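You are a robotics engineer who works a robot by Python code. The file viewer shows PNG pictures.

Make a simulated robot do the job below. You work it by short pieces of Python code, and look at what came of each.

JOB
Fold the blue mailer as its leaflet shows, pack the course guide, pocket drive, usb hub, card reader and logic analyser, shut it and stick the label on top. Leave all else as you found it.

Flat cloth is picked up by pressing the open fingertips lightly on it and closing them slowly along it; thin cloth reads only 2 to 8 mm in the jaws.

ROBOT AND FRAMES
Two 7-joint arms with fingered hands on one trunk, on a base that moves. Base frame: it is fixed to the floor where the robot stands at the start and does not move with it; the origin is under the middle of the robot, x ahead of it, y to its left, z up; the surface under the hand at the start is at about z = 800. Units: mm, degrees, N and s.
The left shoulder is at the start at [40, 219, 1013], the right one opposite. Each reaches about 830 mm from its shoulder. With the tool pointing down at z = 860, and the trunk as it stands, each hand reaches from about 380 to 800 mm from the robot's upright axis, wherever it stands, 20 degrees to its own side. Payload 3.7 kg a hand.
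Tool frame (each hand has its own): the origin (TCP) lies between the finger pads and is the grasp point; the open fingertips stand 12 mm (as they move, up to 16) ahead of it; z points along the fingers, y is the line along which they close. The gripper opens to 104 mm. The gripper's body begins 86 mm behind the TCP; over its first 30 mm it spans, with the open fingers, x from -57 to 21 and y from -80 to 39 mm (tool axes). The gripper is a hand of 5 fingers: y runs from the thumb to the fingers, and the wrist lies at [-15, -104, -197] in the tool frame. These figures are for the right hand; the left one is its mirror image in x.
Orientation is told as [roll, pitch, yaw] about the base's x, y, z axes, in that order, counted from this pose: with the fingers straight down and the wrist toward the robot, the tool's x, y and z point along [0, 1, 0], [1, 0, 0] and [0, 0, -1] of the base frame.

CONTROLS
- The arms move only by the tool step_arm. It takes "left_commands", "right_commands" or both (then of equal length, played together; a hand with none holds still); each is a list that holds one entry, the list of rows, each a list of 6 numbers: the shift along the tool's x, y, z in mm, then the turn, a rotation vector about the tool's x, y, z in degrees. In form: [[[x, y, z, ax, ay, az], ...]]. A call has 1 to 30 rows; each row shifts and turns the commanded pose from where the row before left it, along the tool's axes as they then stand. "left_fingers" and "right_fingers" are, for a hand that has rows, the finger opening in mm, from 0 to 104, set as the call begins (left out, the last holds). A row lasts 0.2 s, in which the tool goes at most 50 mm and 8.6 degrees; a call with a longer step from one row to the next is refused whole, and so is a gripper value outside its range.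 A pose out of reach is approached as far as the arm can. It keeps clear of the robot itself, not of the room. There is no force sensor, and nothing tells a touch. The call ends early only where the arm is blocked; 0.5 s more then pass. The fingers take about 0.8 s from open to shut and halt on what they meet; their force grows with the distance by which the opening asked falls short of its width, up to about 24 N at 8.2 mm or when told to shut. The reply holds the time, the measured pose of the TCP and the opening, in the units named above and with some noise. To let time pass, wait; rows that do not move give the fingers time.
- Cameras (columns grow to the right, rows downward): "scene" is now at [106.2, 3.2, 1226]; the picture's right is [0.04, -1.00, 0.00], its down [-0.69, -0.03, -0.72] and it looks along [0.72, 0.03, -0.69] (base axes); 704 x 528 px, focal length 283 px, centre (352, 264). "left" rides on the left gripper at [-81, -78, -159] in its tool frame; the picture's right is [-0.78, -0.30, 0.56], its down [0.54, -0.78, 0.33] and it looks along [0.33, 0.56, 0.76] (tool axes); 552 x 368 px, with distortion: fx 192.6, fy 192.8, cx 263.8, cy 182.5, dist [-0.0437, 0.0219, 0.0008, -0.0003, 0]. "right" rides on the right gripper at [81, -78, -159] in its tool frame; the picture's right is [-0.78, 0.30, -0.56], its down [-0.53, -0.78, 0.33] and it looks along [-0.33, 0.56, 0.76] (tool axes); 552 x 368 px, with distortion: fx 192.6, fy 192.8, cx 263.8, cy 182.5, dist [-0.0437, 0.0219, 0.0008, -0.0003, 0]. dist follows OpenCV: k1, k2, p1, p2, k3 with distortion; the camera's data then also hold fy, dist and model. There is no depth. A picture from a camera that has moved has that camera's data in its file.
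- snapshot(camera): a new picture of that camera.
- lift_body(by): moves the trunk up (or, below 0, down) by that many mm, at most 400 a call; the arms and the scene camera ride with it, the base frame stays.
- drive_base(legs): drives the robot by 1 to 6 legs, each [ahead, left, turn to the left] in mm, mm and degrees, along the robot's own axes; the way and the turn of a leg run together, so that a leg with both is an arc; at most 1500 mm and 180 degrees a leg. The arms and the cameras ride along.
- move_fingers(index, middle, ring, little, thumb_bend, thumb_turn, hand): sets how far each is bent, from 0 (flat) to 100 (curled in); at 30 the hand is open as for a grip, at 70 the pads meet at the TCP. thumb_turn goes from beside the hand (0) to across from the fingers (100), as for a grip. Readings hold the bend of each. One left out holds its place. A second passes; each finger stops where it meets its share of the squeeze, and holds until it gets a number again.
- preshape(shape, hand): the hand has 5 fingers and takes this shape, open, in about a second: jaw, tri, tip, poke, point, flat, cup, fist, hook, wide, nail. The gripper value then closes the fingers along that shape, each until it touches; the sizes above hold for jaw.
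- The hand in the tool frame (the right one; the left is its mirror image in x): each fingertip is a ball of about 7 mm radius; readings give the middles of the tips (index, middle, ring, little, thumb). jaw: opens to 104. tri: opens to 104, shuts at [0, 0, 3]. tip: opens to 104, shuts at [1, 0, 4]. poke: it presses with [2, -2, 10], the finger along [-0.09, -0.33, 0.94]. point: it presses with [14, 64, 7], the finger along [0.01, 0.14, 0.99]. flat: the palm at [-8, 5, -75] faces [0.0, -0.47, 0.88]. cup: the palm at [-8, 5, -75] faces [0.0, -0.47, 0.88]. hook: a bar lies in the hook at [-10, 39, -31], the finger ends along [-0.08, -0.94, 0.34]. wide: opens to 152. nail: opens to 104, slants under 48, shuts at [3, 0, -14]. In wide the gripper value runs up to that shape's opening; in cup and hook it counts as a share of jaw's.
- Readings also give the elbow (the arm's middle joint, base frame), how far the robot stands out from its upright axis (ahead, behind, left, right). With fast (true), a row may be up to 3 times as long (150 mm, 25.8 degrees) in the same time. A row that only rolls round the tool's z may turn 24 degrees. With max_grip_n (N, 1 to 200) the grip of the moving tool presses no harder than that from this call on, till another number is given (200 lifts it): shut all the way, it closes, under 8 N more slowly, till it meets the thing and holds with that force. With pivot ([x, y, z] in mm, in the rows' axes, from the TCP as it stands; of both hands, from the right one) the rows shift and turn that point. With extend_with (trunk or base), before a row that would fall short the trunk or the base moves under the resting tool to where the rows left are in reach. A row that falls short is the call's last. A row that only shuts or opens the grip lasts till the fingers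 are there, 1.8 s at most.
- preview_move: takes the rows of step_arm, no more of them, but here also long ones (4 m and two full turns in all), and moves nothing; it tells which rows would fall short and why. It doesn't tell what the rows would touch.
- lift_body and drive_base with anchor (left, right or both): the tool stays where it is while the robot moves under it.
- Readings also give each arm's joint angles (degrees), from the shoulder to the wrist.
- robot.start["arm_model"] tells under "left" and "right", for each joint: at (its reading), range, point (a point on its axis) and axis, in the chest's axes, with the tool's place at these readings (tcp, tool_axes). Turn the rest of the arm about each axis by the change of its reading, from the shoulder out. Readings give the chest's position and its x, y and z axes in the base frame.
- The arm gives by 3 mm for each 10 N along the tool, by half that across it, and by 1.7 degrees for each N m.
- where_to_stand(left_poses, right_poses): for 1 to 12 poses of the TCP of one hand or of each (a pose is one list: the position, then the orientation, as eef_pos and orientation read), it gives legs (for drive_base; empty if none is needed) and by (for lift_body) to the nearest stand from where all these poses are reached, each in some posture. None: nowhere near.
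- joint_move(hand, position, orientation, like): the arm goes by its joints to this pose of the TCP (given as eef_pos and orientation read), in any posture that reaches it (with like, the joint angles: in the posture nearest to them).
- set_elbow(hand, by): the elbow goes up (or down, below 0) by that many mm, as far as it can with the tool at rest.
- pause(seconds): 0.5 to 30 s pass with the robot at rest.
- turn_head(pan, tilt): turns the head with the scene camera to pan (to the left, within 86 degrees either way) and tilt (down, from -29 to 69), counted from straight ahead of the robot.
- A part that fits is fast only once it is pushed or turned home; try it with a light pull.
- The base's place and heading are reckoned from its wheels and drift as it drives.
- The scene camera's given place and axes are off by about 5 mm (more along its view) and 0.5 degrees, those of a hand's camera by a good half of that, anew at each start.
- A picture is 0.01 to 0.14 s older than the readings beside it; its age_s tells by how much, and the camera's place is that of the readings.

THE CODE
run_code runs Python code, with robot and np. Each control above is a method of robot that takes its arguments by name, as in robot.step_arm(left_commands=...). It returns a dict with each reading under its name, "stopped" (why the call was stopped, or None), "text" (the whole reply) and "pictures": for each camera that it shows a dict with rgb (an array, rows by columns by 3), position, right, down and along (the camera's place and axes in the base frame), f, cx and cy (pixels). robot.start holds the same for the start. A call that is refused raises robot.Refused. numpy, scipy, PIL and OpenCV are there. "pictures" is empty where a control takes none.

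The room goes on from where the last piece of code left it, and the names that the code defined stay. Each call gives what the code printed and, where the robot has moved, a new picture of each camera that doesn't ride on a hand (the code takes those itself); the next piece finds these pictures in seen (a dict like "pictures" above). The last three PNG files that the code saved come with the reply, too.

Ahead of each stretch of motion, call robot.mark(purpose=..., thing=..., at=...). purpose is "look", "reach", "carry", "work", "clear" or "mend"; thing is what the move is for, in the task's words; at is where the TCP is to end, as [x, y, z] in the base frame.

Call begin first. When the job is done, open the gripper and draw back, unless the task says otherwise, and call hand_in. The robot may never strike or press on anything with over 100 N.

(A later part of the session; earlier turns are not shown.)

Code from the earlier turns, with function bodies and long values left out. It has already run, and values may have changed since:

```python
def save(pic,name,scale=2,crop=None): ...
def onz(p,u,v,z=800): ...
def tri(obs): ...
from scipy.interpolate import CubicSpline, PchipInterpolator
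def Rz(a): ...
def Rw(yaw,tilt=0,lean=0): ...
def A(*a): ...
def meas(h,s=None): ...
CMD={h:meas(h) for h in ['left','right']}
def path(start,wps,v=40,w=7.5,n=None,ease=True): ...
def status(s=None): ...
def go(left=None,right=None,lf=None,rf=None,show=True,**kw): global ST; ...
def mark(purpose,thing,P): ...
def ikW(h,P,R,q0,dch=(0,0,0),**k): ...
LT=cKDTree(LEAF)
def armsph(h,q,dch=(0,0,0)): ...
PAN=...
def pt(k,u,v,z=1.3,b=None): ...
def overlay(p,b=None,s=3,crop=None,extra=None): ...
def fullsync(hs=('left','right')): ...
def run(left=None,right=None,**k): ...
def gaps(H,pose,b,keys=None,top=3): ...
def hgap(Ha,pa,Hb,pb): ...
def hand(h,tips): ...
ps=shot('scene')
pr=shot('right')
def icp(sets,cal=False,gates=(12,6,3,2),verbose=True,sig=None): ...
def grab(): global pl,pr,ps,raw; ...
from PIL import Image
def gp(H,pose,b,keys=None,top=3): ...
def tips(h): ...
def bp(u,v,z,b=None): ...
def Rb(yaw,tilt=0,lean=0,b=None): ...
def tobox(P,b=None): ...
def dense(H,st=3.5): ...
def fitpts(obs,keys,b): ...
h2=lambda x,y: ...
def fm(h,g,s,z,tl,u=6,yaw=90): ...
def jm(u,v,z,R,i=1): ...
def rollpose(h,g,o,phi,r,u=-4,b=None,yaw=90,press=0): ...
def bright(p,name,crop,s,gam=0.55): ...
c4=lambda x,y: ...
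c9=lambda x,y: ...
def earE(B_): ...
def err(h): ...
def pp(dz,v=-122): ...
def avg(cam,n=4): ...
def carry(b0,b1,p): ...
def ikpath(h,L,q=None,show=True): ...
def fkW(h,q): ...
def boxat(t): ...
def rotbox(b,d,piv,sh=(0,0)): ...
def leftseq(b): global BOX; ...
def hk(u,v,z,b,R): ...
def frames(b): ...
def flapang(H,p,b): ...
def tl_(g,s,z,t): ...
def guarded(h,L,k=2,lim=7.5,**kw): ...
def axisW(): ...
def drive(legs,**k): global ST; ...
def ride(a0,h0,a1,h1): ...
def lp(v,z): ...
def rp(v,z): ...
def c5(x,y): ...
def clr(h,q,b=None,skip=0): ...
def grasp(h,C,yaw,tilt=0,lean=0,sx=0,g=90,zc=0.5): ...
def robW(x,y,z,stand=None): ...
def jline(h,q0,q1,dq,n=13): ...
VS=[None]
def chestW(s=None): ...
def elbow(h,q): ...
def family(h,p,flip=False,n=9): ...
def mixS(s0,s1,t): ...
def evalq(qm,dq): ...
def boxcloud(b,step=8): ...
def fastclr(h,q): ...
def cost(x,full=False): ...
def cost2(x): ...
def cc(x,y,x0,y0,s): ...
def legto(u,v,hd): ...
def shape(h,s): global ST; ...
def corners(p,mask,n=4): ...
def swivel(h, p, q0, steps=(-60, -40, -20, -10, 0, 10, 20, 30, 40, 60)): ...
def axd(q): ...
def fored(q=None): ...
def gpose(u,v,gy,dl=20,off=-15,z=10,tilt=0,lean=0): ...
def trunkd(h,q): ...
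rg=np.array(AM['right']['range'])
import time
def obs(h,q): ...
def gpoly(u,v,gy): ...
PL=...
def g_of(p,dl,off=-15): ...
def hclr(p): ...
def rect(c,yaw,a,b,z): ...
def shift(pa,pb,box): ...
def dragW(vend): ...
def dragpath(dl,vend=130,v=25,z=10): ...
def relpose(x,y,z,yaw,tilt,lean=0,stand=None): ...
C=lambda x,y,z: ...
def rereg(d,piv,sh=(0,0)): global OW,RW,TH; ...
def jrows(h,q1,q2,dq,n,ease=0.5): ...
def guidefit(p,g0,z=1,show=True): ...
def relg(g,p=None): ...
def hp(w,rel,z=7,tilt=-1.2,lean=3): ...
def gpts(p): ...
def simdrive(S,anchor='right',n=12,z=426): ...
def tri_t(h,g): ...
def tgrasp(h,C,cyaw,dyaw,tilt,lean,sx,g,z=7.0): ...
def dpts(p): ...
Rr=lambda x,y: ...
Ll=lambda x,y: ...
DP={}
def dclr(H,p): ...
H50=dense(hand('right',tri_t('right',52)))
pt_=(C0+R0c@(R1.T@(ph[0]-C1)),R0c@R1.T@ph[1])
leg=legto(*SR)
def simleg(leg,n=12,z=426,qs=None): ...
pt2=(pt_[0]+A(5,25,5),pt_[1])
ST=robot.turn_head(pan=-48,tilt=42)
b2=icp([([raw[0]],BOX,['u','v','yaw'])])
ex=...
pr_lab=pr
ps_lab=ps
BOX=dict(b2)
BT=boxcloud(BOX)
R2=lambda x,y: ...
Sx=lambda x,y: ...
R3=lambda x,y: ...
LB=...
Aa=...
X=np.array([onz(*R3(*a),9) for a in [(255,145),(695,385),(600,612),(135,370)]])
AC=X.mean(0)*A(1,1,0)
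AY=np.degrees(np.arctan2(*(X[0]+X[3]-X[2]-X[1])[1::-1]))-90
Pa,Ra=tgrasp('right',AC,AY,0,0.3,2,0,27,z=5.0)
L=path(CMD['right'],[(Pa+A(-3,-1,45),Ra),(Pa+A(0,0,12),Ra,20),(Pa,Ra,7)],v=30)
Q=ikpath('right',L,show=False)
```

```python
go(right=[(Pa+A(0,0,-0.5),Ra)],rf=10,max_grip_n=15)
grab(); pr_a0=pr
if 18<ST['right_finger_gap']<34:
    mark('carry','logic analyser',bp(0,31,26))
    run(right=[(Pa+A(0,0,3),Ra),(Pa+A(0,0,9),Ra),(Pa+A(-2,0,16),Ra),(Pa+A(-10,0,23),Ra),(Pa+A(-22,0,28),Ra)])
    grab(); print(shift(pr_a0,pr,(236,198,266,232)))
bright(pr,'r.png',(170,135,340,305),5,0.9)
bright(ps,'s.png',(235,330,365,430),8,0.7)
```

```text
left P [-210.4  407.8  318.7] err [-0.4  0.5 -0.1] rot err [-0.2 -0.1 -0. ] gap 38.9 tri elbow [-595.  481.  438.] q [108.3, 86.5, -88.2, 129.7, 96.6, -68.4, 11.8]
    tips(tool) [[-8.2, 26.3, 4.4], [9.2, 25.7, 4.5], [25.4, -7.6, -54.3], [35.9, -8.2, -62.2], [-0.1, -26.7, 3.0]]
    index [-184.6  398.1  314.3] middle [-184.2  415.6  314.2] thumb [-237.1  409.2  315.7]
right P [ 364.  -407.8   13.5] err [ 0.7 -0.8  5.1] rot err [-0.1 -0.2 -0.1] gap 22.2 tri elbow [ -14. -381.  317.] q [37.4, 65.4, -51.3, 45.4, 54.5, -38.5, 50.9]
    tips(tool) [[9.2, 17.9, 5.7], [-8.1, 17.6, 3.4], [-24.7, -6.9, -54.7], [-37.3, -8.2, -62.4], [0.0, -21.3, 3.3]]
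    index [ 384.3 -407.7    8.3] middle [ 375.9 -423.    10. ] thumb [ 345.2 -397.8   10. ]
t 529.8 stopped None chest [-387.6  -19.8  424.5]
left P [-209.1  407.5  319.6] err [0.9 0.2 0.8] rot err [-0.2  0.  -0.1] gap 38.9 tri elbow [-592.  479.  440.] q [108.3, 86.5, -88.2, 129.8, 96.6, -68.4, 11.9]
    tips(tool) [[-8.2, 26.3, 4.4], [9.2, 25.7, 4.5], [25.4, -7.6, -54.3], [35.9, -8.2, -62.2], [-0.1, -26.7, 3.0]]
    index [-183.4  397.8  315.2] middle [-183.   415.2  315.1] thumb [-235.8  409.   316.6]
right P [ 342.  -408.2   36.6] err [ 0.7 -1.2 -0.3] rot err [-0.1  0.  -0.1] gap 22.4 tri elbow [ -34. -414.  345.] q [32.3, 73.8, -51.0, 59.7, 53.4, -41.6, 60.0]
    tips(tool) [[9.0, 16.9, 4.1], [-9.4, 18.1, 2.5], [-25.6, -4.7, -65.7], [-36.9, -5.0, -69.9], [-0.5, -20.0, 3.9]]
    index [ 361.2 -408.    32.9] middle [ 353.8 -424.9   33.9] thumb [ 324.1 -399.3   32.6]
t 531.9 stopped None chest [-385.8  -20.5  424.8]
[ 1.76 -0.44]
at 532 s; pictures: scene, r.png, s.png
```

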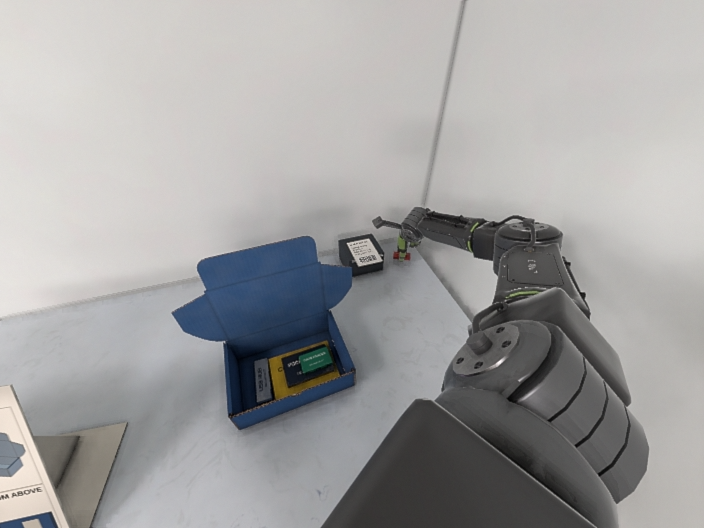

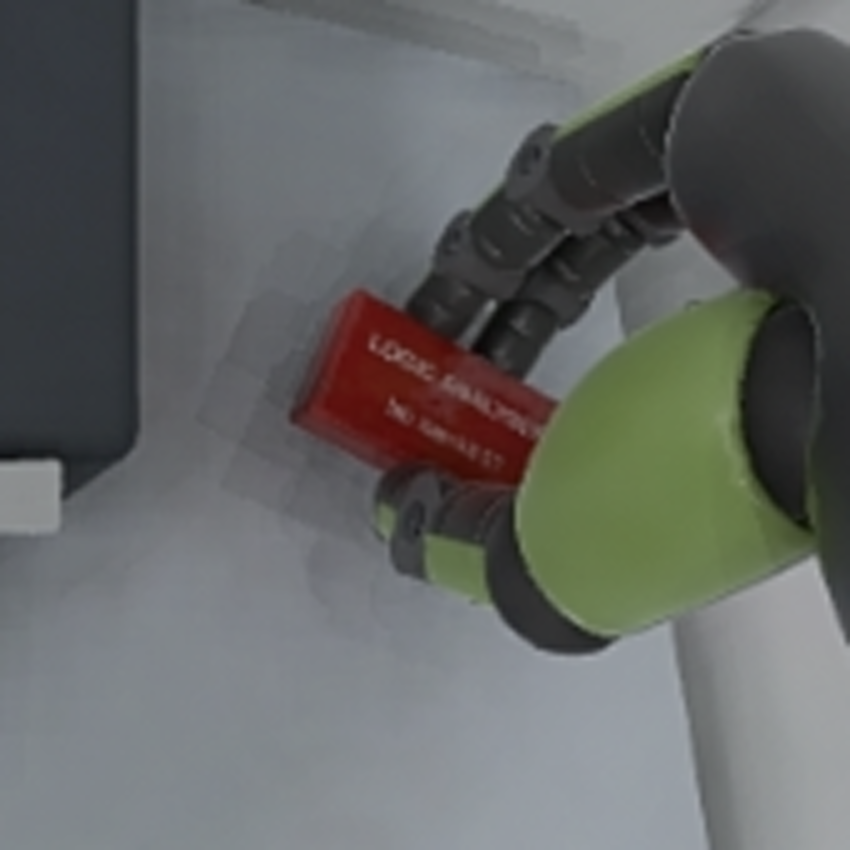

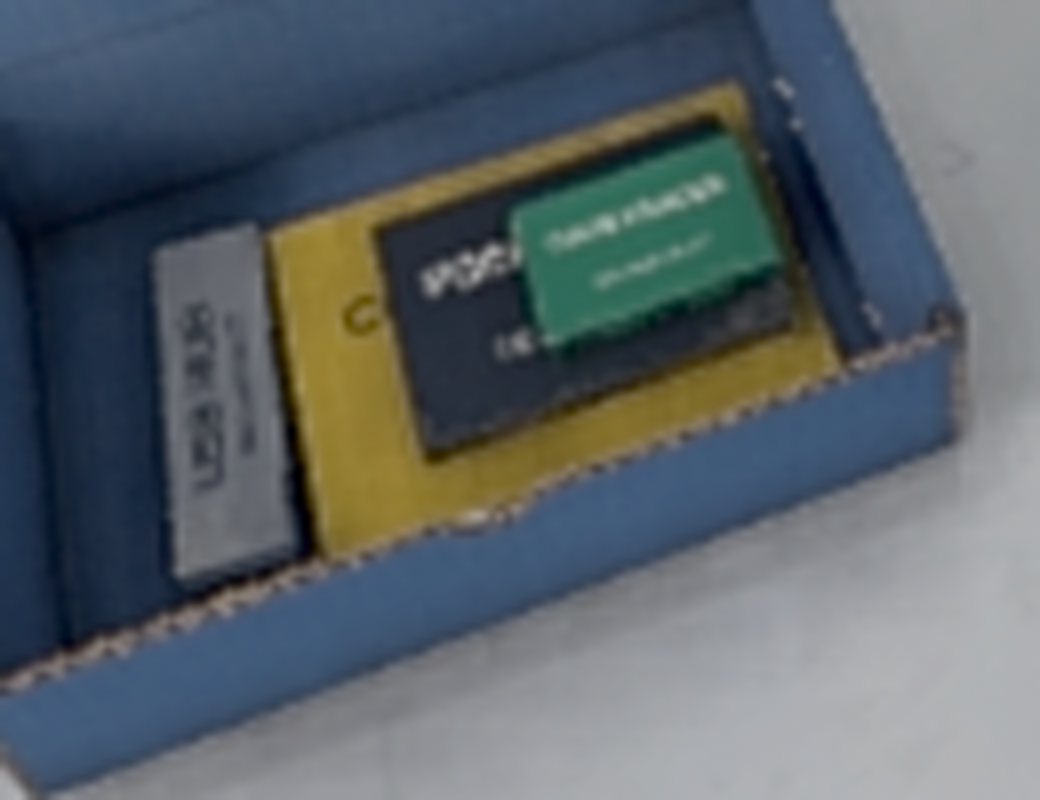

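```python
pr_a1=pr
Sx=lambda x,y,z:np.round(tobox(onz(ps,*cc(x,y,235,330,8),z),BOX),1)
print('drive',Sx(373,225,17),Sx(427,450,17),'hub',Sx(255,222,12),Sx(298,535,12),'guide',Sx(272,232,8),Sx(325,555,8))
HD=dense(hand('right',np.array(ST['right_fingertips'])))
def dpts(p): return p[0]+np.array([[x,y,12] for x in np.linspace(-28,28,5) for y in (-15,0,13)])@p[1].T
for yw in (90,):
    Rq=Rb(yw,0.3,2); Pq=bp(-8,31,28)
    L=path(CMD['right'],[(A(215,-375,50),Rw(-12,.3,2)),(A(85,-290,85),Rw(15,.3,2)),(A(42,-170,112),Rw(45,.3,2)),(A(45,-40,112),Rw(78,.3,2)),(Pq+A(0,0,72),Rq)],v=36,w=7)+[(Pq+A(0,0,40),Rq),(Pq,Rq)]
    Q=ikpath('right',L,show=False)
    for p,q in zip(L,Q): print(np.round(p[0]),np.round(q),gp(HD,p,BOX,top=1)[0][:3],round(BT.query(dpts(p))[0].min()),dclr(HD,p)[0],clr('right',q,skip=16))
```

```text
drive [33.9 14.4 17. ] [-39.1  12.5  17. ] hub [50.5 47.8 12. ] [-47.4  50.1  12. ] guide [47.9 43.9  8. ] [-53.4  44.6   8. ]
[ 324. -405.   38.] [ 28.  78. -52.  66.  53. -40.  64.] (140.3, 'wR', 'cam') 281 45 (67, 'wallR', 'fore0')
[ 289. -398.   41.] [ 22.  85. -53.  77.  51. -35.  72.] (111.6, 'wR', 'cam') 256 50 (48, 'wallR', 'fore0')
[ 256. -389.   44.] [ 17.  92. -56.  87.  45. -30.  81.] (90.7, 'wR', 'cam') 232 51 (38, 'wallR', 'fore0')
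[ 224. -378.   49.] [ 15.  97. -59.  95.  36. -27.  92.] (81.3, 'wR', 'cam') 211 55 (34, 'wallR', 'fore0')
[ 192. -366.   54.] [ 16. 102. -65. 103.  25. -24. 101.] (87.5, 'wR', 'cam') 191 61 (32, 'wallR', 'fore0')
[ 159. -349.   61.] [ 19. 106. -71. 110.  14. -23. 109.] (104.0, 'wR', 'cam') 174 81 (30, 'wallR', 'fore0')
[ 128. -330.   70.] [ 22. 109. -76. 117.   5. -23. 112.] (127.4, 'wR', 'cam') 154 104 (27, 'wallR', 'fore0')
[ 102. -309.   78.] [ 24. 111. -79. 123.  -0. -23. 112.] (113.7, 'wR', 'index1') 139 130 (26, 'wallR', 'fore0')
[  83. -287.   86.] [ 24. 112. -79. 127.  -3. -23. 110.] (95.0, 'wR', 'index1') 128 149 (26, 'wallR', 'fore0')
[  69. -263.   93.] [ 23. 113. -76. 131.  -4. -22. 107.] (78.8, 'wR', 'index1') 107 166 (29, 'wallR', 'fore0')
[  57. -236.  101.] [ 19. 113. -72. 134.  -3. -21. 102.] (62.0, 'wR', 'middle1') 80 182 (33, 'wallR', 'fore0')
[  47. -207.  108.] [ 14. 113. -64. 136.   0. -20.  96.] (58.0, 'wR', 'middle1') 54 201 (38, 'wallR', 'fore0')
[  42. -179.  112.] [  6. 112. -54. 137.   5. -20.  90.] (38.0, 'oR', 'index3') 32 214 (46, 'wallR', 'fore0')
[  42. -153.  112.] [ -4. 111. -41. 136.  11. -18.  82.] (23.4, 'oR', 'index3') 23 220 (56, 'wallR', 'fore0')
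[  42. -127.  112.] [-17. 111. -27. 135.  17. -17.  74.] (23.0, 'iR', 'middle3') 22 229 (71, 'wallR', 'fore0')
[  43. -101.  112.] [-30. 113. -12. 133.  21. -14.  70.] (21.1, 'iR', 'thumb3') 22 242 (92, 'wallR', 'fore0')
[ 44. -75. 112.] [-40. 118.  -1. 130.  23. -11.  68.] (31.5, 'iR', 'thumb3') 30 259 (105.8, 'tuck', 'fore6')
[ 45. -47. 112.] [-47. 124.   6. 127.  24.  -7.  68.] (51.0, 'lid', 'palm') 39 276 (82.2, 'tuck', 'fore6')
[ 48. -17. 110.] [-53. 131.  12. 123.  24.  -2.  68.] (46.8, 'lid', 'palm') 43 286 (58.6, 'tuck', 'fore6')
[ 54.  15. 104.] [-58. 138.  17. 117.  24.   3.  68.] (39.1, 'lid', 'palm') 49 291 (35.9, 'tuck', 'fore6')
[ 58.  31. 100.] [-60. 141.  18. 113.  24.   6.  68.] (31.9, 'tuck', 'wrist') 53 293 (24.8, 'tuck', 'fore6')
[58. 31. 68.] [-63. 144.  15. 112.  67.   8.  25.] (30.5, 'tuck', 'wrist') 50 274 (27.1, 'tuck', 'fore6')
[58. 31. 28.] [-63. 144.  12. 114.  87.  10.   3.] (15.6, 'base', 'thumb3') 16 252 (34.7, 'tuck', 'fore6')
at 532 s; pictures: none, as the robot has not moved
```

```python
for k in ('B','lid','tuck','wL','wR','iL','sL','oL'): print(k,PAN[k][:3],[tuple(np.round(p,1)) for p in PAN[k][3]])
print(BOX)
F=frames(BOX)
for k,xy in (('lid',(160,0)),('lid',(319.5,0)),('tuck',(391,0)),('wL',(260,183)),('wR',(260,-183))): print(k,np.round(tobox(pt(k,*xy,BOX) if 0 else F[k][0]@A(*xy,1.3)+F[k][1],BOX),1))
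```

```text
B ('base', (82, 0), (0, -1, 0)) [(np.float64(82.0), np.float64(-122.5)), (np.float64(160.0), np.float64(-122.5)), (np.float64(160.0), np.float64(122.5)), (np.float64(82.0), np.float64(122.5))]
lid ('B', (160, 0), (0, -1, 0)) [(np.int64(160), np.int64(-114)), (np.float64(319.5), np.float64(-114.0)), (np.float64(319.5), np.float64(114.0)), (np.int64(160), np.int64(114))]
tuck ('lid', (319.5, 0), (0, -1, 0)) [(np.float64(319.5), np.float64(-109.0)), (np.int64(373), np.int64(-109)), (np.int64(385), np.int64(-104)), (np.int64(391), np.int64(-92)), (np.int64(391), np.int64(92)), (np.int64(385), np.int64(104)), (np.int64(373), np.int64(109)), (np.float64(319.5), np.float64(109.0))]
wL ('lid', (0, 114), (1, 0, 0)) [(np.int64(162), np.int64(114)), (np.int64(166), np.int64(133)), (np.int64(178), np.int64(150)), (np.int64(200), np.int64(168)), (np.int64(232), np.int64(183)), (np.int64(289), np.int64(183)), (np.int64(313), np.int64(114))]
wR ('lid', (0, -114), (-1, 0, 0)) [(np.int64(162), np.int64(-114)), (np.int64(166), np.int64(-133)), (np.int64(178), np.int64(-150)), (np.int64(200), np.int64(-168)), (np.int64(232), np.int64(-183)), (np.int64(289), np.int64(-183)), (np.int64(313), np.int64(-114))]
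iL ('sL', (0, 209.5), (1, 0, 0)) [(np.float64(-79.0), np.float64(209.5)), (np.float64(79.0), np.float64(209.5)), (np.float64(75.5), np.float64(285.5)), (np.float64(-75.5), np.float64(285.5))]
sL ('oL', (0, 203.5), (1, 0, 0)) [(np.float64(-79.0), np.float64(203.5)), (np.float64(79.0), np.float64(203.5)), (np.float64(79.0), np.float64(209.5)), (np.float64(-79.0), np.float64(209.5))]
oL ('base', (0, 125.5), (1, 0, 0)) [(np.float64(-83.0), np.float64(125.5)), (np.float64(83.0), np.float64(125.5)), (np.float64(83.0), np.float64(203.5)), (np.float64(-83.0), np.float64(203.5))]
{'u': 67.58502002579245, 'v': 0.5656754187619153, 'yaw': 3.1706724029012814, 'F': 86, 'B': 88.98078913019783, 'lid': -2.229645144654795, 'tuck': 0.6075403596294907, 'eFL': 90, 'eBL': 90, 'oL': 90, 'sL': 85, 'iL': 95, 'wL': 6.418353290067463, 'eFR': 90, 'eBR': 90, 'oR': 90, 'sR': 85, 'iR': 95, 'wR': 2.969046056155219, 'pitch': 0.0, 'dz': 0.0, 'roll': 0}
lid [83.4  0.  77.3]
lid [ 92.4  -0.  236.5]
tuck [ 95.7  -0.  308. ]
wL [ 81.4 182.6 177.6]
wR [  85.5 -182.9  177.3]
at 532 s; pictures: none, as the robot has not moved
```

```python
def ppt(k,x,y,b,z=1.3):
    R,t=frames(b)[k]; return R@A(x,y,z)+t
def tuckpose(tau,tilt,b,v=0,w=55):
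    bb=dict(b,tuck=tau); R=Rb(0,tilt,0,b); return (ppt('tuck',319.5+w,v,bb)-R@A(0,0,3),R),bb
def wingpose(h,phi,ph,p,lam,b,s=272,w=53,back=0):
    sg=1 if h=='left' else -1; k='wL' if h=='left' else 'wR'
    bb=dict(b,wL=phi,wR=phi,lid=lam); R=Rb(sg*ph,0,-sg*(90-p),b)
    return (ppt(k,s,sg*(114+w),bb)-R@A(0,0,3+back),R),bb
TK=[(0,10),(15,20),(30,31),(60,52),(90,70),(118,85)]
WG=[(5,14,45,-2),(20,26,44,-2),(45,45,42,-2),(70,60,38,-1),(97,68,32,2),(97,68,22,22),(97,68,12,43)]
B1=dict(BOX,tuck=70)
H10={h:dense(hand(h,tri_t(h,6))) for h in ('left','right')}
for w_ in WG:
    (pR,bb),(pL,_)=wingpose('right',*w_,B1),wingpose('left',*w_,B1)
    print(w_,np.round(pR[0]),[x[:3] for x in gp(H10['right'],pR,bb,keys=[k for k in PAN if k!='wR'],top=2)],hgap(H10['left'],pL,H10['right'],pR))
for t_ in TK:
    p,bb=tuckpose(*t_,BOX); print(t_,np.round(p[0]),[x[:3] for x in gp(H10['right'],p,bb,keys=[k for k in PAN if k!='tuck'],top=1)],gaps(H10['right'],p,bb,keys=['base'],top=2))
```

```text
(5, 14, 45, -2) [ 161. -163.  191.] [(40.8, 'lid', 'index3'), (59.9, 'tuck', 'index3')] (311, 'index3', 'index3')
(20, 26, 44, -2) [ 147. -161.  192.] [(40.3, 'lid', 'index3'), (59.4, 'tuck', 'index3')] (303, 'thumb3', 'thumb3')
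(45, 45, 42, -2) [ 126. -149.  193.] [(39.4, 'lid', 'index3'), (51.3, 'tuck', 'thumb2')] (237, 'cam', 'cam')
(70, 60, 38, -1) [ 110. -131.  193.] [(37.9, 'lid', 'index3'), (43.5, 'tuck', 'thenar')] (154, 'cam', 'cam')
(97, 68, 32, 2) [ 100. -106.  190.] [(35.1, 'lid', 'index3'), (40.0, 'tuck', 'thenar')] (59, 'wrist', 'wrist')
(97, 68, 22, 22) [  65. -108.  164.] [(28.0, 'tuck', 'thenar'), (34.2, 'lid', 'index3')] (69, 'wrist', 'wrist')
(97, 68, 12, 43) [  40. -110.  126.] [(11.6, 'oR', 'little2'), (11.8, 'sR', 'little2')] (75, 'wrist', 'wrist')
(0, 10) [162.   6. 294.] [(44.7, 'lid', 'thumb3')] [(281.4, 'base', 'thumb3', (85, 0, 292)), (284.0, 'table', 'thumb3')]
(15, 20) [148.   5. 293.] [(45.6, 'lid', 'thumb3')] [(278.6, 'base', 'thumb3', (71, 0, 289)), (281.2, 'table', 'thumb3')]
(30, 31) [134.   4. 288.] [(46.3, 'lid', 'thumb3')] [(272.0, 'base', 'thumb3', (59, 0, 282)), (274.6, 'table', 'thumb3')]
(60, 52) [112.   3. 269.] [(45.6, 'lid', 'index3')] [(246.1, 'base', 'thumb2', (14, 2, 259)), (248.7, 'table', 'thumb2')]
(90, 70) [102.   2. 241.] [(43.4, 'lid', 'index3')] [(164.3, 'table', 'wrist'), (186.0, 'base', 'wrist', (-186, -15, 212))]
(118, 85) [107.   3. 214.] [(38.7, 'lid', 'index3')] [(81.3, 'table', 'wrist'), (103.7, 'base', 'wrist', (-166, -15, 129))]
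at 532 s; pictures: none, as the robot has not moved
```

```python
def interp(K,n):
    K=np.array(K,float); t=np.linspace(0,len(K)-1,n); return PchipInterpolator(np.arange(len(K)),K)(t)
LTk=[tuckpose(*t_,BOX)[0] for t_ in interp(TK,14)]
LWg={h:[wingpose(h,*w_,B1)[0] for w_ in interp(WG,16)] for h in ('left','right')}
def armenv(h,q):
    c,r_=armsph(h,q); n=len(c)-11
    return min((LT.query(c)[0]-r_).min(),(c[:,1]+550-r_).min()-15,(c[n:,2]-r_[n:]+2).min(),(BT.query(c[n:])[0]-r_[n:]).min())
def seeds(h,p):
    out=[]
    for q3 in (-130,-100,-70,-40,-15):
        for w in ((40,-50,60),(100,-50,0),(-30,50,110),(60,50,0),(120,-50,-60),(0,60,-60)):
            q,e=ikW(h,p[0],p[1],np.array([max(-q3*.8-15,-10),45,q3,95,*w],float),iters=40)
            if e<0.5 and all(np.abs(q-x).max()>18 for x in out): out.append(q)
    return out
def evalseq(h,L,top=3,starts=None):
    res=[]
    for q0 in (starts if starts is not None else seeds(h,L[0])):
        Q=np.array(ikpath(h,L,q0,show=False)); e=max(np.linalg.norm(fkW(h,q)[0]-p[0]) for q,p in zip(Q,L))
        lim=np.minimum(Q-rg[:,0],rg[:,1]-Q).min(); env=min(armenv(h,q) for q in Q[::2]); dq=np.abs(np.diff(Q,axis=0)).max()
        res.append((min(lim*2,env,60-dq)-10*e,Q,lim,env,dq,e))
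    res.sort(key=lambda r:-r[0])
    for s,Q,lim,env,dq,e in res[:top]: print('    ',np.round(Q[0]).astype(int),np.round(Q[-1]).astype(int),'lim %d env %d dq %d e %d q6 %d'%(lim,env,dq,e,np.abs(Q[:,5]).min()),np.round(elbow(h,Q[0])),np.round(elbow(h,Q[-1])))
    return res
t0=time.time()
for st in [None,(-500,0,3,426)]:
    VS[0]=st; print(st)
    print('  tuck R'); evalseq('right',LTk)
    print('  tuck L'); evalseq('left',LTk)
    print('  wing R'); evalseq('right',LWg['right'])
    print('  wing L'); evalseq('left',LWg['left'])
VS[0]=None; print(time.time()-t0)
```

```text
None
  tuck R
     [  41  -19    9  124  -40 -109   -8] [ -16    5  -18  113 -127  -50  111] lim 3 env 63 dq 26 e 3 q6 24 [-108.    4.  211.] [-289. -246.  116.]
     [ 130   49 -129  124   60  -78  104] [  30   42  -84  113  -85 -108   95] lim 3 env 64 dq 83 e 18 q6 77 [  27. -297.  558.] [ -32. -297.  211.]
     [  90   55  -81  124   48 -100   89] [  30   42  -84  113  -85 -108   95] lim 3 env 64 dq 83 e 18 q6 99 [  55. -306.  429.] [ -32. -297.  211.]
  tuck L
     [ 78 -20 -67  71  31 -83  52] [  53   -9 -110   76  -71  -85  116] lim 3 env 65 dq 12 e 0 q6 79 [-152.  225.  371.] [-219.  252.  232.]
     [102 -16 -95  71  60 -65  70] [  71  -20 -134   76  -43 -103  128] lim 3 env 65 dq 12 e 0 q6 64 [-156.  244.  485.] [-167.  221.  315.]
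     [ 118  -20 -113   71   79  -49   78] [  71  -20 -134   76  -43 -103  128] lim 3 env 65 dq 12 e 0 q6 47 [-174.  212.  555.] [-167.  221.  315.]
  wing R
     [  3  11  48 127  44 -92  30] [-43 -20   0 130 -92 -30 164] lim 3 env 55 dq 20 e 34 q6 30 [-176. -240.  118.] [-457. -191.  192.]
     [ 34 108 -70 127  -7 -19 160] [-34  21 -25 130 -78 -75 169] lim 3 env 4 dq 31 e 34 q6 19 [-119. -475.  494.] [-318. -358.  167.]
     [-52  60  43 127  50 -37  81] [-34  21 -25 130 -78 -75 169] lim 3 env -6 dq 17 e 34 q6 37 [-189. -487.  325.] [-317. -359.  167.]
  wing L
     [ 45   7 -39  83  48 -60  44] [  0   3 -56 105 -63 -49 147] lim 12 env 30 dq 11 e 0 q6 49 [-272.  329.  214.] [-453.  197.  108.]
     [ 58  17 -61  83  59 -46  56] [ 20  12 -76 105 -54 -69 160] lim 11 env 30 dq 11 e 0 q6 46 [-272.  389.  270.] [-392.  284.  131.]
     [ 35 -20  -5  83  24 -79  17] [-12  -8 -42 105 -67 -33 135] lim 3 env 30 dq 11 e 0 q6 32 [-247.  189.  192.] [-479.  113.  117.]
(-500, 0, 3, 426)
  tuck R
     [ 70   5 -46  73  20 -87  41] [ 38  15 -72  79 -88 -69 115] lim 28 env 65 dq 13 e 0 q6 64 [-141. -214.  332.] [-244. -271.  186.]
     [ 81  12 -66  73  36 -80  53] [ 52  17 -94  79 -71 -84 118] lim 31 env 65 dq 13 e 0 q6 78 [-131. -249.  383.] [-197. -277.  237.]
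     [ 92  15 -84  73  49 -72  63] [  65   14 -114   79  -55  -96  124] lim 18 env 65 dq 13 e 0 q6 71 [-130. -263.  439.] [-162. -260.  289.]
  tuck L
     [ 75  -1 -54  65  22 -84  48] [ 49   7 -88  71 -75 -81 115] lim 21 env 65 dq 12 e 0 q6 76 [-157.  215.  358.] [-229.  253.  218.]
     [ 92   5 -84  65  48 -73  64] [  68    2 -120   71  -46 -100  125] lim 15 env 65 dq 12 e 0 q6 73 [-151.  246.  438.] [-177.  231.  299.]
     [ 103    4 -103   65   63  -63   71] [  78   -6 -139   71  -24 -108  137] lim 7 env 65 dq 11 e 0 q6 63 [-157.  242.  493.] [-161.  191.  347.]
  wing R
     [ 45  37 -33  80  61 -50  47] [  7  19 -41 106 -55 -62 158] lim 14 env 77 dq 12 e 0 q6 50 [-239. -389.  256.] [-387. -307.  127.]
     [ 40   0  19  80  27 -79  15] [ -8 -20  -3 106 -57 -22 119] lim 3 env 75 dq 11 e 0 q6 21 [-224. -212.  198.] [-474. -108.  129.]
     [ 56  46 -55  80  69 -39  55] [ 20  30 -59 106 -47 -75 169] lim 3 env 51 dq 13 e 0 q6 38 [-233. -421.  306.] [-328. -353.  164.]
  wing L
     [ 45  31 -34  84  50 -52  56] [ 12  13 -48 102 -58 -68 158] lim 13 env 30 dq 11 e 0 q6 52 [-267.  385.  242.] [-395.  281.  123.]
     [ 55  39 -55  83  57 -42  66] [ 25  21 -65 102 -49 -81 168] lim 3 env 30 dq 10 e 0 q6 42 [-261.  421.  291.] [-339.  325.  155.]
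     [ 71  44 -80  83  61 -31  78] [ 26  21 -67 102 -48 -82 169] lim 3 env 30 dq 12 e 0 q6 30 [-250.  440.  351.] [-335.  327.  158.]
15.66503620147705
at 532 s; pictures: none, as the robot has not moved
```

```python
q_now=np.array(ST['right_joint angles']); S=swivel('right',CMD['right'],q_now)
Rq=Rb(90,0.3,2); Pq=bp(-6,31,28)
L=path(CMD['right'],[(A(225,-365,62),Rw(-14,.3,2)),(A(95,-275,95),Rw(10,.3,2)),(A(42,-160,112),Rw(42,.3,2)),(A(45,-40,112),Rw(78,.3,2)),(Pq+A(0,0,72),Rq)],v=36,w=7)
L2=[(Pq+A(0,0,40),Rq),(Pq,Rq)]
for k in range(-24,13,4):
    if k in S:
        Q=np.array(ikpath('right',L+L2,S[k],show=False))
        print(k,np.round(S[k]),np.round(elbow('right',S[k])),np.round(Q[-1]),np.round(elbow('right',Q[-1])),min(clr('right',q,skip=16) for q in Q),round(np.abs(Q[:,5]).min()),round(np.minimum(Q-rg[:,0],rg[:,1]-Q).min()),round(np.abs(np.diff(Q,axis=0)).max()))
```

```text
-24 [ 17.  46.  19.  60.  19. -61.  28.] [ -54. -349.  223.] [ 15.  40. -25. 105.  65. -69. -35.] [ -70. -318.  190.] (19.2, 'lid', 'fore6') 63 5 12
-20 [ 14.  52.   9.  60.  27. -58.  35.] [ -56. -372.  243.] [ 20.  46. -35. 105.  69. -62. -32.] [ -48. -333.  217.] (19.2, 'lid', 'fore6') 51 5 16
-16 [ 14.  58.  -1.  60.  34. -55.  42.] [ -54. -391.  266.] [-63. 144.  12. 113.  86.  10.   5.] [  59. -226.  525.] (3, 'wallR', 'fore0') 8 3 28
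-12 [ 15.  63. -13.  60.  40. -51.  48.] [ -49. -404.  289.] [-63. 144.  12. 113.  86.  10.   5.] [  59. -226.  525.] (0, 'wallR', 'fore0') 1 3 75
-8 [ 19.  68. -25.  60.  46. -47.  53.] [ -43. -411.  311.] [-63. 144.  12. 113.  86.  10.   5.] [  59. -226.  525.] (22.8, 'tuck', 'fore6') 2 3 58
-4 [ 25.  71. -38.  60.  50. -44.  57.] [ -37. -414.  329.] [-63. 144.  12. 113.  86.  10.   5.] [  59. -226.  525.] (22.8, 'tuck', 'fore6') 2 3 42
0 [ 32.  74. -51.  60.  53. -42.  60.] [ -32. -414.  344.] [-63. 144.  12. 113.  86.  10.   5.] [  59. -226.  525.] (22.9, 'tuck', 'fore6') 4 3 23
4 [ 41.  75. -64.  60.  56. -39.  63.] [ -26. -414.  356.] [ 24.  50. -41. 105.  72. -58. -30.] [ -36. -339.  234.] (19.2, 'lid', 'fore6') 26 5 18
8 [ 49.  76. -77.  60.  59. -37.  65.] [ -22. -412.  366.] [ 34.  55. -57. 105.  76. -49. -27.] [ -11. -345.  270.] (12, 'wallR', 'fore0') 28 5 14
12 [ 58.  76. -89.  60.  61. -35.  67.] [ -17. -410.  375.] [ 45.  58. -71. 105.  79. -42. -25.] [   7. -345.  300.] (5, 'wallR', 'fore0') 30 5 12
at 532 s; pictures: none, as the robot has not moved
```

```python
ST=robot.set_elbow(hand='right',by=-115); status()
Q=np.array(ikpath('right',L+L2,show=False)); mn=min(clr('right',q,skip=16) for q in Q); print(np.round(Q[-1]),mn,round(np.abs(Q[:,5]).min()),Q[:,3].max())
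print([(gp(HD,p,BOX,top=1)[0][0],round(BT.query(dpts(p))[0].min()),dclr(HD,p)[0]) for p in L])
if mn[0]>15 and Q[-1][2]<-10 and Q[-1][1]<90:
    run(right=L)
    grab(); save(pr,'r.png',2)
```

```text
left P [-209.2  407.8  319.5] err [0.8 0.4 0.7] rot err [-0.2 -0.1 -0.1] gap 38.9 tri elbow [-592.  479.  440.] q [108.3, 86.5, -88.1, 129.8, 96.6, -68.4, 11.9]
    tips(tool) [[-8.2, 26.3, 4.4], [9.2, 25.7, 4.5], [25.4, -7.6, -54.3], [35.9, -8.2, -62.2], [-0.1, -26.7, 3.0]]
    index [-183.4  398.   315.1] middle [-183.   415.4  315. ] thumb [-235.9  409.2  316.5]
right P [ 341.9 -408.    36.1] err [ 0.5 -1.  -0.8] rot err [-0.1  0.  -0.1] gap 22.3 tri elbow [ -55. -359.  234.] q [15.4, 48.7, 14.7, 59.7, 22.9, -59.5, 31.1]
    tips(tool) [[8.5, 17.0, 3.9], [-9.4, 18.1, 2.5], [-25.4, -4.1, -65.5], [-36.9, -5.0, -69.9], [-0.5, -20.0, 3.9]]
    index [ 360.9 -408.2   32.6] middle [ 353.6 -424.6   33.4] thumb [ 324.  -399.1   32.1]
t 534.1 stopped None chest [-385.8  -20.3  424.5]
[ 17.  43. -30. 105.  67. -66. -33.] (19.3, 'lid', 'fore6') 61 138.50767990821205
[(139.3, 279, 44), (108.0, 249, 44), (83.6, 221, 43), (70.6, 194, 44), (74.0, 170, 56), (90.0, 149, 79), (111.9, 128, 105), (91.0, 113, 131), (71.9, 105, 149), (59.4, 85, 167), (50.5, 60, 186), (45.8, 38, 207), (28.0, 25, 218), (22.0, 23, 224), (22.5, 22, 233), (21.8, 22, 245), (32.3, 30, 260), (51.0, 39, 275), (46.9, 42, 285), (37.9, 50, 289), (29.9, 55, 291)]
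left P [-210.6  408.2  318.9] err [-0.5  0.8  0.1] rot err [-0.2  0.1 -0. ] gap 38.9 tri elbow [-593.  481.  439.] q [108.3, 86.6, -88.1, 129.9, 96.6, -68.4, 11.9]
    tips(tool) [[-8.2, 26.3, 4.4], [9.2, 25.7, 4.5], [25.4, -7.6, -54.3], [35.9, -8.2, -62.2], [-0.1, -26.7, 3.0]]
    index [-184.8  398.5  314.4] middle [-184.4  415.9  314.3] thumb [-237.3  409.6  316. ]
right P [ 59.5  34.3 101.3] err [-0.4  3.1  1.3] rot err [-0.1  0.1 -0.2] gap 21.8 tri elbow [ -45. -319.  218.] q [21.8, 44.2, -24.6, 113.2, 69.9, -76.2, -25.6]
    tips(tool) [[8.5, 17.0, 3.9], [-9.1, 18.0, 3.9], [-25.4, -4.1, -65.5], [-36.9, -5.0, -69.9], [0.1, -19.6, 3.1]]
    index [50.  50.8 97.8] middle [67.5 52.8 97.1] thumb [60.3 14.7 98.1]
t 538.7 stopped None chest [-385.7  -18.   424.3]
at 539 s; pictures: scene, r.png
```

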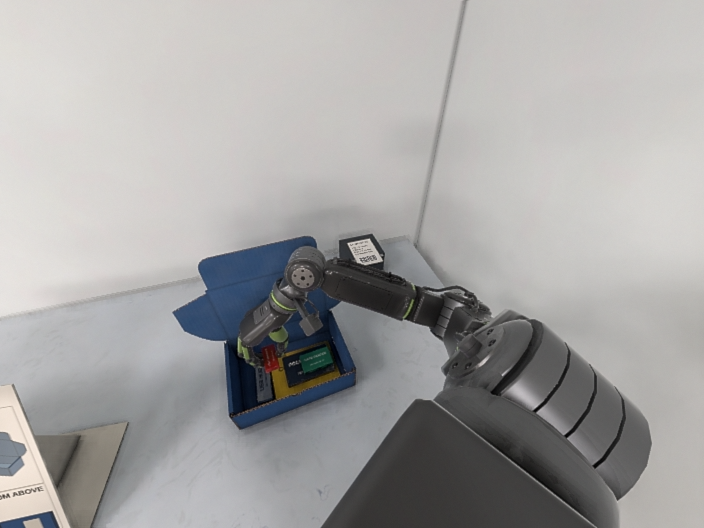

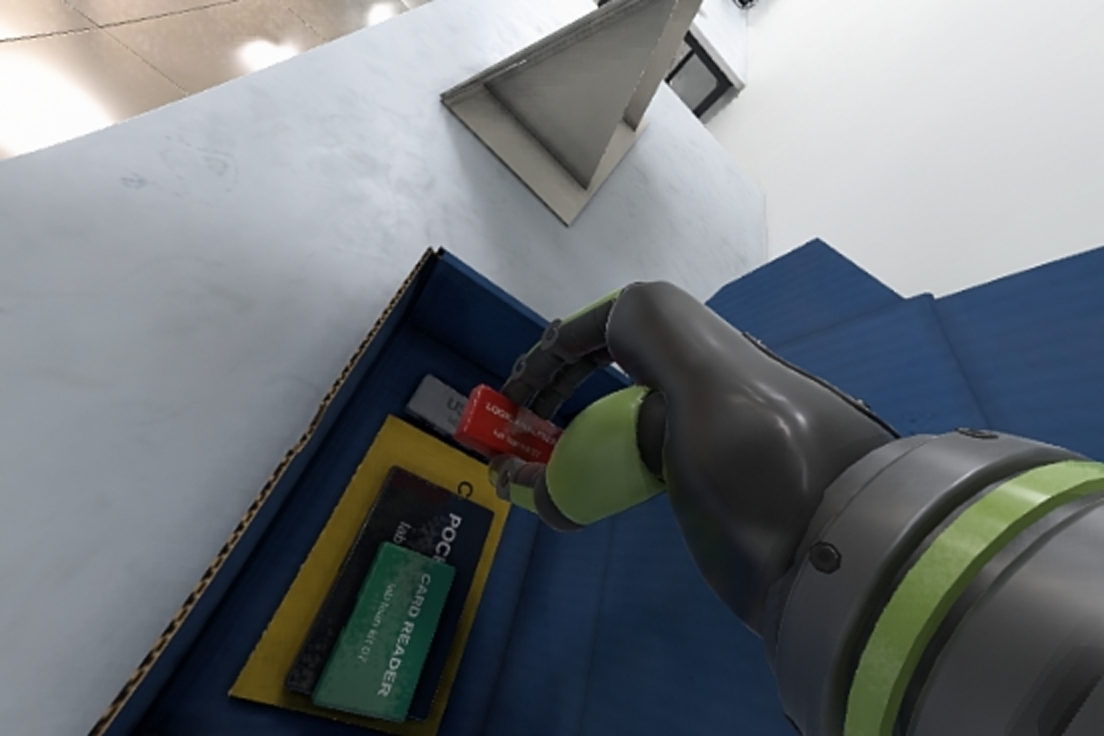

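```python
import inspect
print(status())
grab()
bright(ps,'s.png',None,1.5,0.8) if False else None
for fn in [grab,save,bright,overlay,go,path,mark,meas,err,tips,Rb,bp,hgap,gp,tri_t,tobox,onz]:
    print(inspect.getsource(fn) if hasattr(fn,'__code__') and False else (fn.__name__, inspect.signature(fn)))
```

```text
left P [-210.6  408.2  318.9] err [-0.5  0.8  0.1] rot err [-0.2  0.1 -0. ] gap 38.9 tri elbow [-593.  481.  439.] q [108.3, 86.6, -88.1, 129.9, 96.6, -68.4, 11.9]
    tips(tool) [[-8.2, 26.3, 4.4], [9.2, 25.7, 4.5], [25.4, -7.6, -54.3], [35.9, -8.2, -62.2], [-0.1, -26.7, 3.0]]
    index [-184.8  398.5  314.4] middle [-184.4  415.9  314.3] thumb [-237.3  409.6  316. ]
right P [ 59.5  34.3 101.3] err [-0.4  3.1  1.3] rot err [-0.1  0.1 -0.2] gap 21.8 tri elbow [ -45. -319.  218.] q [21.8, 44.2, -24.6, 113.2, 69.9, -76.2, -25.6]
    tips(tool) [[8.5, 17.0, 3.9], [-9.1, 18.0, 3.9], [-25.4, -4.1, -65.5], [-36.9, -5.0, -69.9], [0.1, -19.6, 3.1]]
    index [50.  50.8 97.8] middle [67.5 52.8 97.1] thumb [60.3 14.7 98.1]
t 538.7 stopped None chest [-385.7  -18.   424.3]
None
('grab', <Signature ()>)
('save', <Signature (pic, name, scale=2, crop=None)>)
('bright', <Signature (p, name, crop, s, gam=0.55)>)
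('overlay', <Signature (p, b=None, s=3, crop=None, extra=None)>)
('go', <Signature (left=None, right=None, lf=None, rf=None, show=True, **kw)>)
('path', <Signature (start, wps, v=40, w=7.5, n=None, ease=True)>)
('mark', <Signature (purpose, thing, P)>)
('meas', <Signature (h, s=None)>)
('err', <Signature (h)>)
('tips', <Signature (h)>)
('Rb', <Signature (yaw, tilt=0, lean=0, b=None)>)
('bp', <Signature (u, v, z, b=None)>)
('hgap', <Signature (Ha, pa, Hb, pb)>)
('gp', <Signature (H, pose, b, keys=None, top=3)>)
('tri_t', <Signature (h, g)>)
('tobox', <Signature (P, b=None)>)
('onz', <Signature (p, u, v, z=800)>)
at 539 s; pictures: none, as the robot has not moved
```

```python
grab()
print(type(ps), ps.keys() if hasattr(ps,'keys') else None)
bright(ps,'s.png',(150,100,560,440),3,0.7)
bright(pr,'r.png',(0,0,552,368),2,0.7)
print(BOX)
print(Pq, tobox(meas('right')[0]))
```

```text
<class 'dict'> dict_keys(['position', 'right', 'down', 'along', 'f', 'cx', 'cy', 'age_s', 'rgb', 'cam', 'E'])
{'u': 67.58502002579245, 'v': 0.5656754187619153, 'yaw': 3.1706724029012814, 'F': 86, 'B': 88.98078913019783, 'lid': -2.229645144654795, 'tuck': 0.6075403596294907, 'eFL': 90, 'eBL': 90, 'oL': 90, 'sL': 85, 'iL': 95, 'wL': 6.418353290067463, 'eFR': 90, 'eBR': 90, 'oR': 90, 'sR': 85, 'iR': 95, 'wR': 2.969046056155219, 'pitch': 0.0, 'dz': 0.0, 'roll': 0}
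[59.88 31.19 28.  ] [ -6.19  34.13 101.3 ]
at 539 s; pictures: s.png, r.png
```

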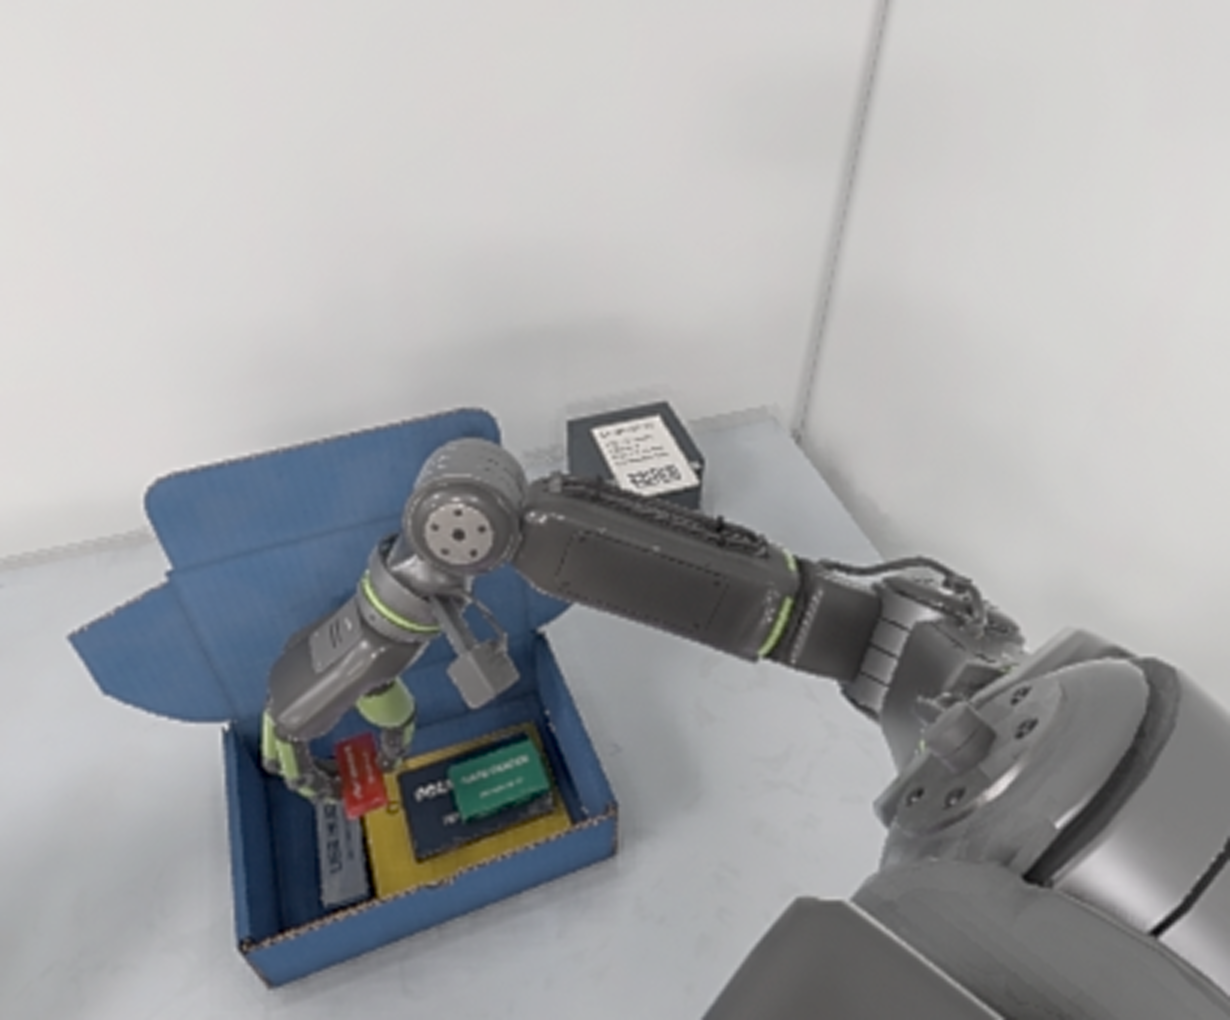

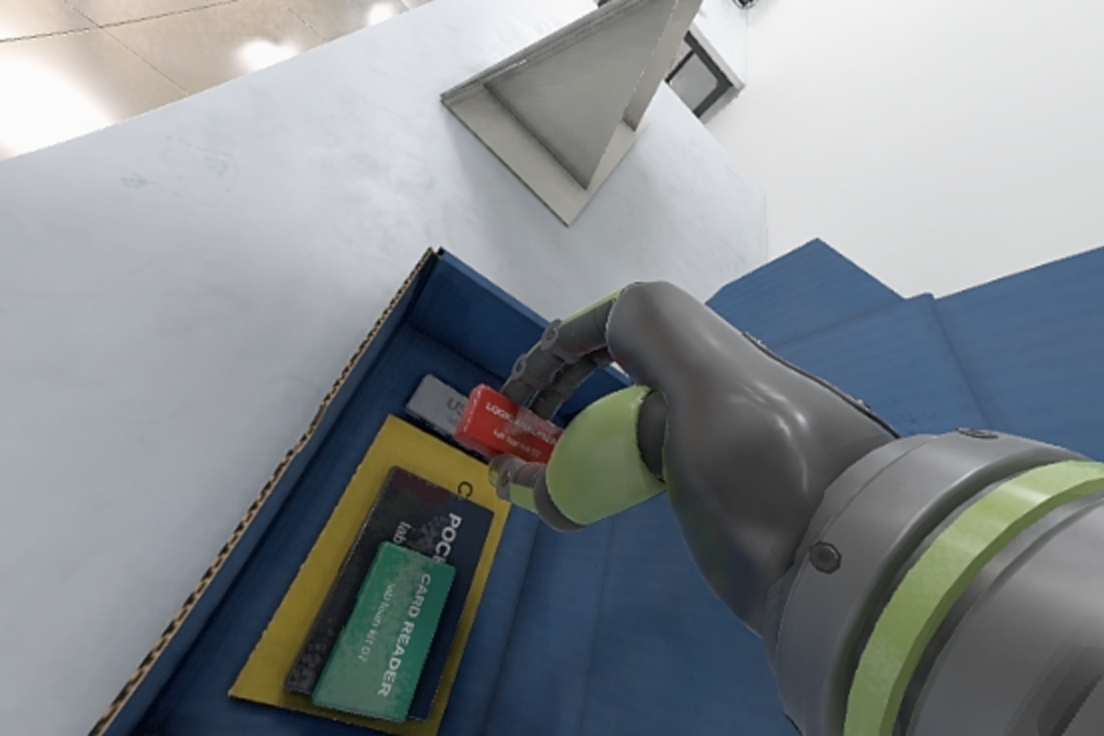

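```python
Pq2=bp(-6,29.5,27.5)
mark('carry','logic analyser',Pq2)
go(right=path(CMD['right'],[(Pq2+A(0,0,20),Rq),(Pq2,Rq)],v=22),max_grip_n=15)
grab(); bright(ps,'s.png',(190,290,400,440),5,0.7); bright(pr,'r.png',(100,130,400,368),3,0.7)
print(tobox(meas('right')[0]))
```

```text
left P [-210.8  407.8  319.2] err [-0.8  0.5  0.4] rot err [-0.1  0.1 -0. ] gap 38.9 tri elbow [-593.  479.  437.] q [108.3, 86.5, -88.2, 129.8, 96.6, -68.3, 11.9]
    tips(tool) [[-8.2, 26.3, 4.4], [9.2, 25.7, 4.5], [25.4, -7.6, -54.3], [35.9, -8.2, -62.2], [-0.1, -26.7, 3.0]]
    index [-185.1  398.1  314.7] middle [-184.7  415.5  314.6] thumb [-237.5  409.2  316.3]
right P [61.  30.6 29.4] err [1.  0.9 1.9] rot err [ 0.  -0.  -0.2] gap 21.7 tri elbow [ -68. -319.  195.] q [15.4, 41.3, -25.9, 105.4, 66.3, -68.4, -34.5]
    tips(tool) [[8.5, 17.0, 3.9], [-9.1, 18.0, 3.9], [-25.4, -4.1, -65.5], [-36.9, -5.0, -69.9], [0.1, -19.6, 3.1]]
    index [51.5 47.1 25.9] middle [69.  49.  25.3] thumb [61.8 11.  26.2]
t 540.2 stopped None chest [-387.3  -18.   424. ]
[-4.91 30.31 29.4 ]
at 540 s; pictures: scene, s.png, r.png
```

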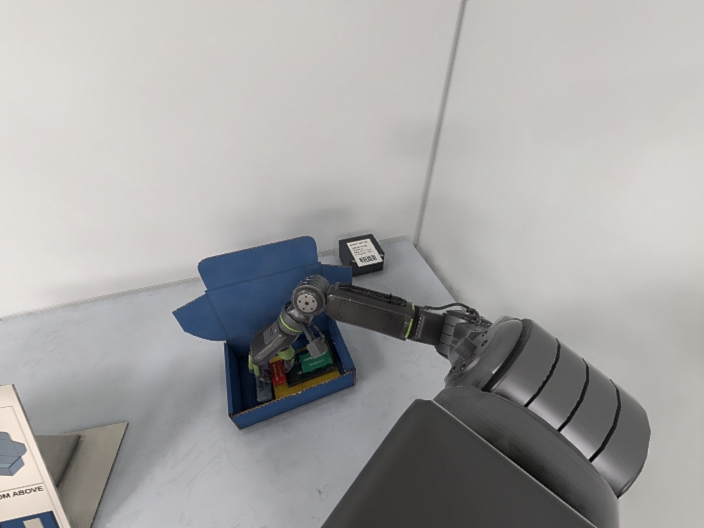

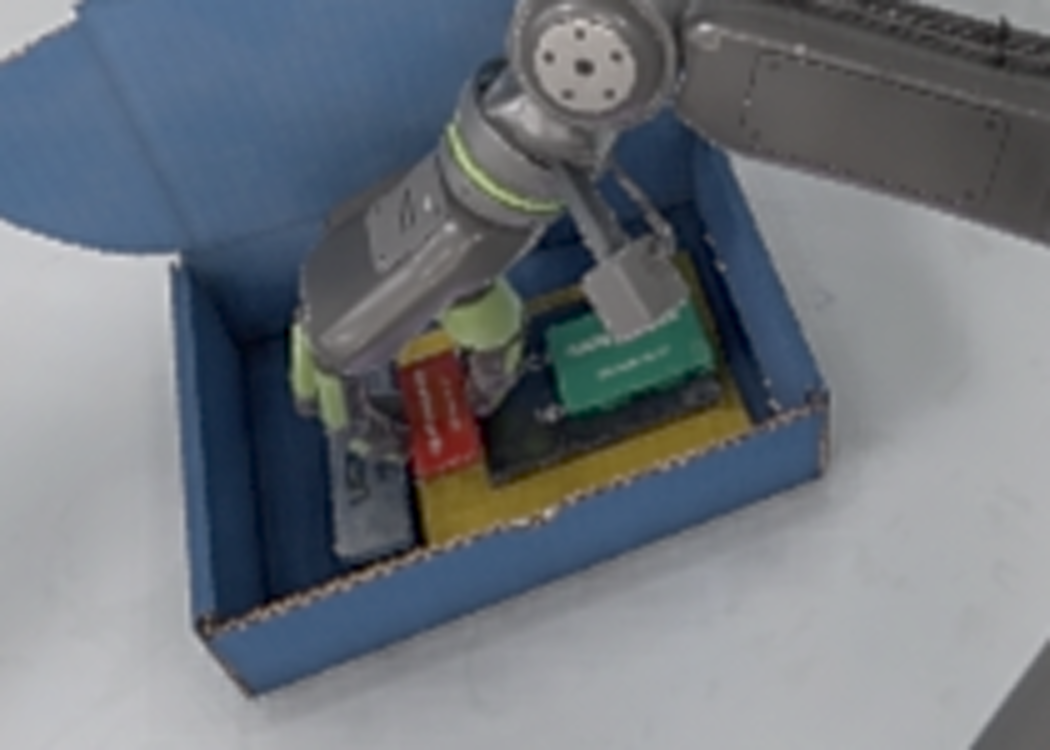

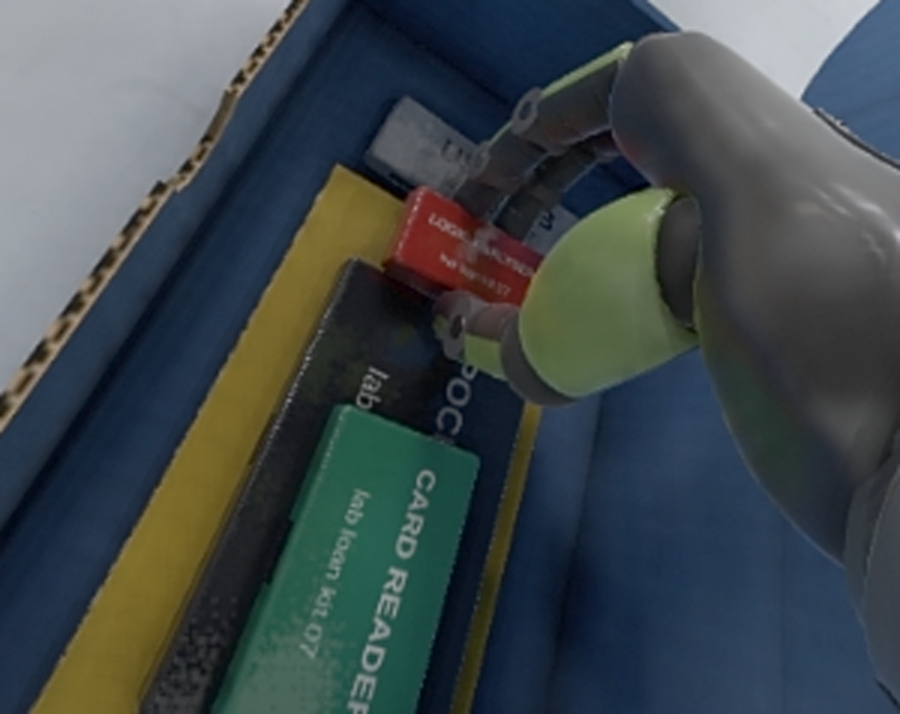

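```python
Pq3=bp(-6,31,26)
mark('carry','logic analyser',Pq3)
go(right=path(CMD['right'],[(Pq3,Rq)],n=1),show=False)
Pup=bp(-10,25,125)
mark('clear','logic analyser',Pup)
go(right=[(Pq3,Rq)]*2,rf=36,max_grip_n=200,show=False)
go(right=path(CMD['right'],[(Pq3+A(0,0,25),Rq),(Pup,Rq)],v=35))
grab(); bright(ps,'s.png',(190,290,400,440),5,0.7); bright(pr,'r.png',(100,130,400,368),3,0.7)
```

```text
left P [-211.5  408.5  319.3] err [-1.5  1.2  0.5] rot err [-0.1  0.1 -0. ] gap 38.9 tri elbow [-591.  482.  439.] q [108.3, 86.5, -88.2, 129.8, 96.6, -68.4, 11.9]
    tips(tool) [[-8.2, 26.3, 4.4], [9.2, 25.7, 4.5], [25.4, -7.6, -54.3], [35.9, -8.2, -62.2], [-0.1, -26.7, 3.0]]
    index [-185.8  398.8  314.8] middle [-185.4  416.2  314.7] thumb [-238.2  409.9  316.4]
right P [ 60.3  24.4 124.2] err [ 4.  -0.6 -0.8] rot err [ 0.1  0.2 -0.2] gap 34.5 tri elbow [ -43. -330.  225.] q [22.6, 46.0, -22.1, 115.1, 72.6, -78.4, -24.5]
    tips(tool) [[9.2, 24.2, 3.8], [-8.8, 25.4, 4.2], [-25.0, -6.9, -56.3], [-36.0, -7.9, -61.7], [-0.3, -26.7, 3.5]]
    index [ 49.7  48.1 120.9] middle [ 67.6  50.2 119.8] thumb [ 61.8  -2.2 120.5]
t 544.3 stopped None chest [-386.7  -17.9  424.9]
at 544 s; pictures: scene, s.png, r.png
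```

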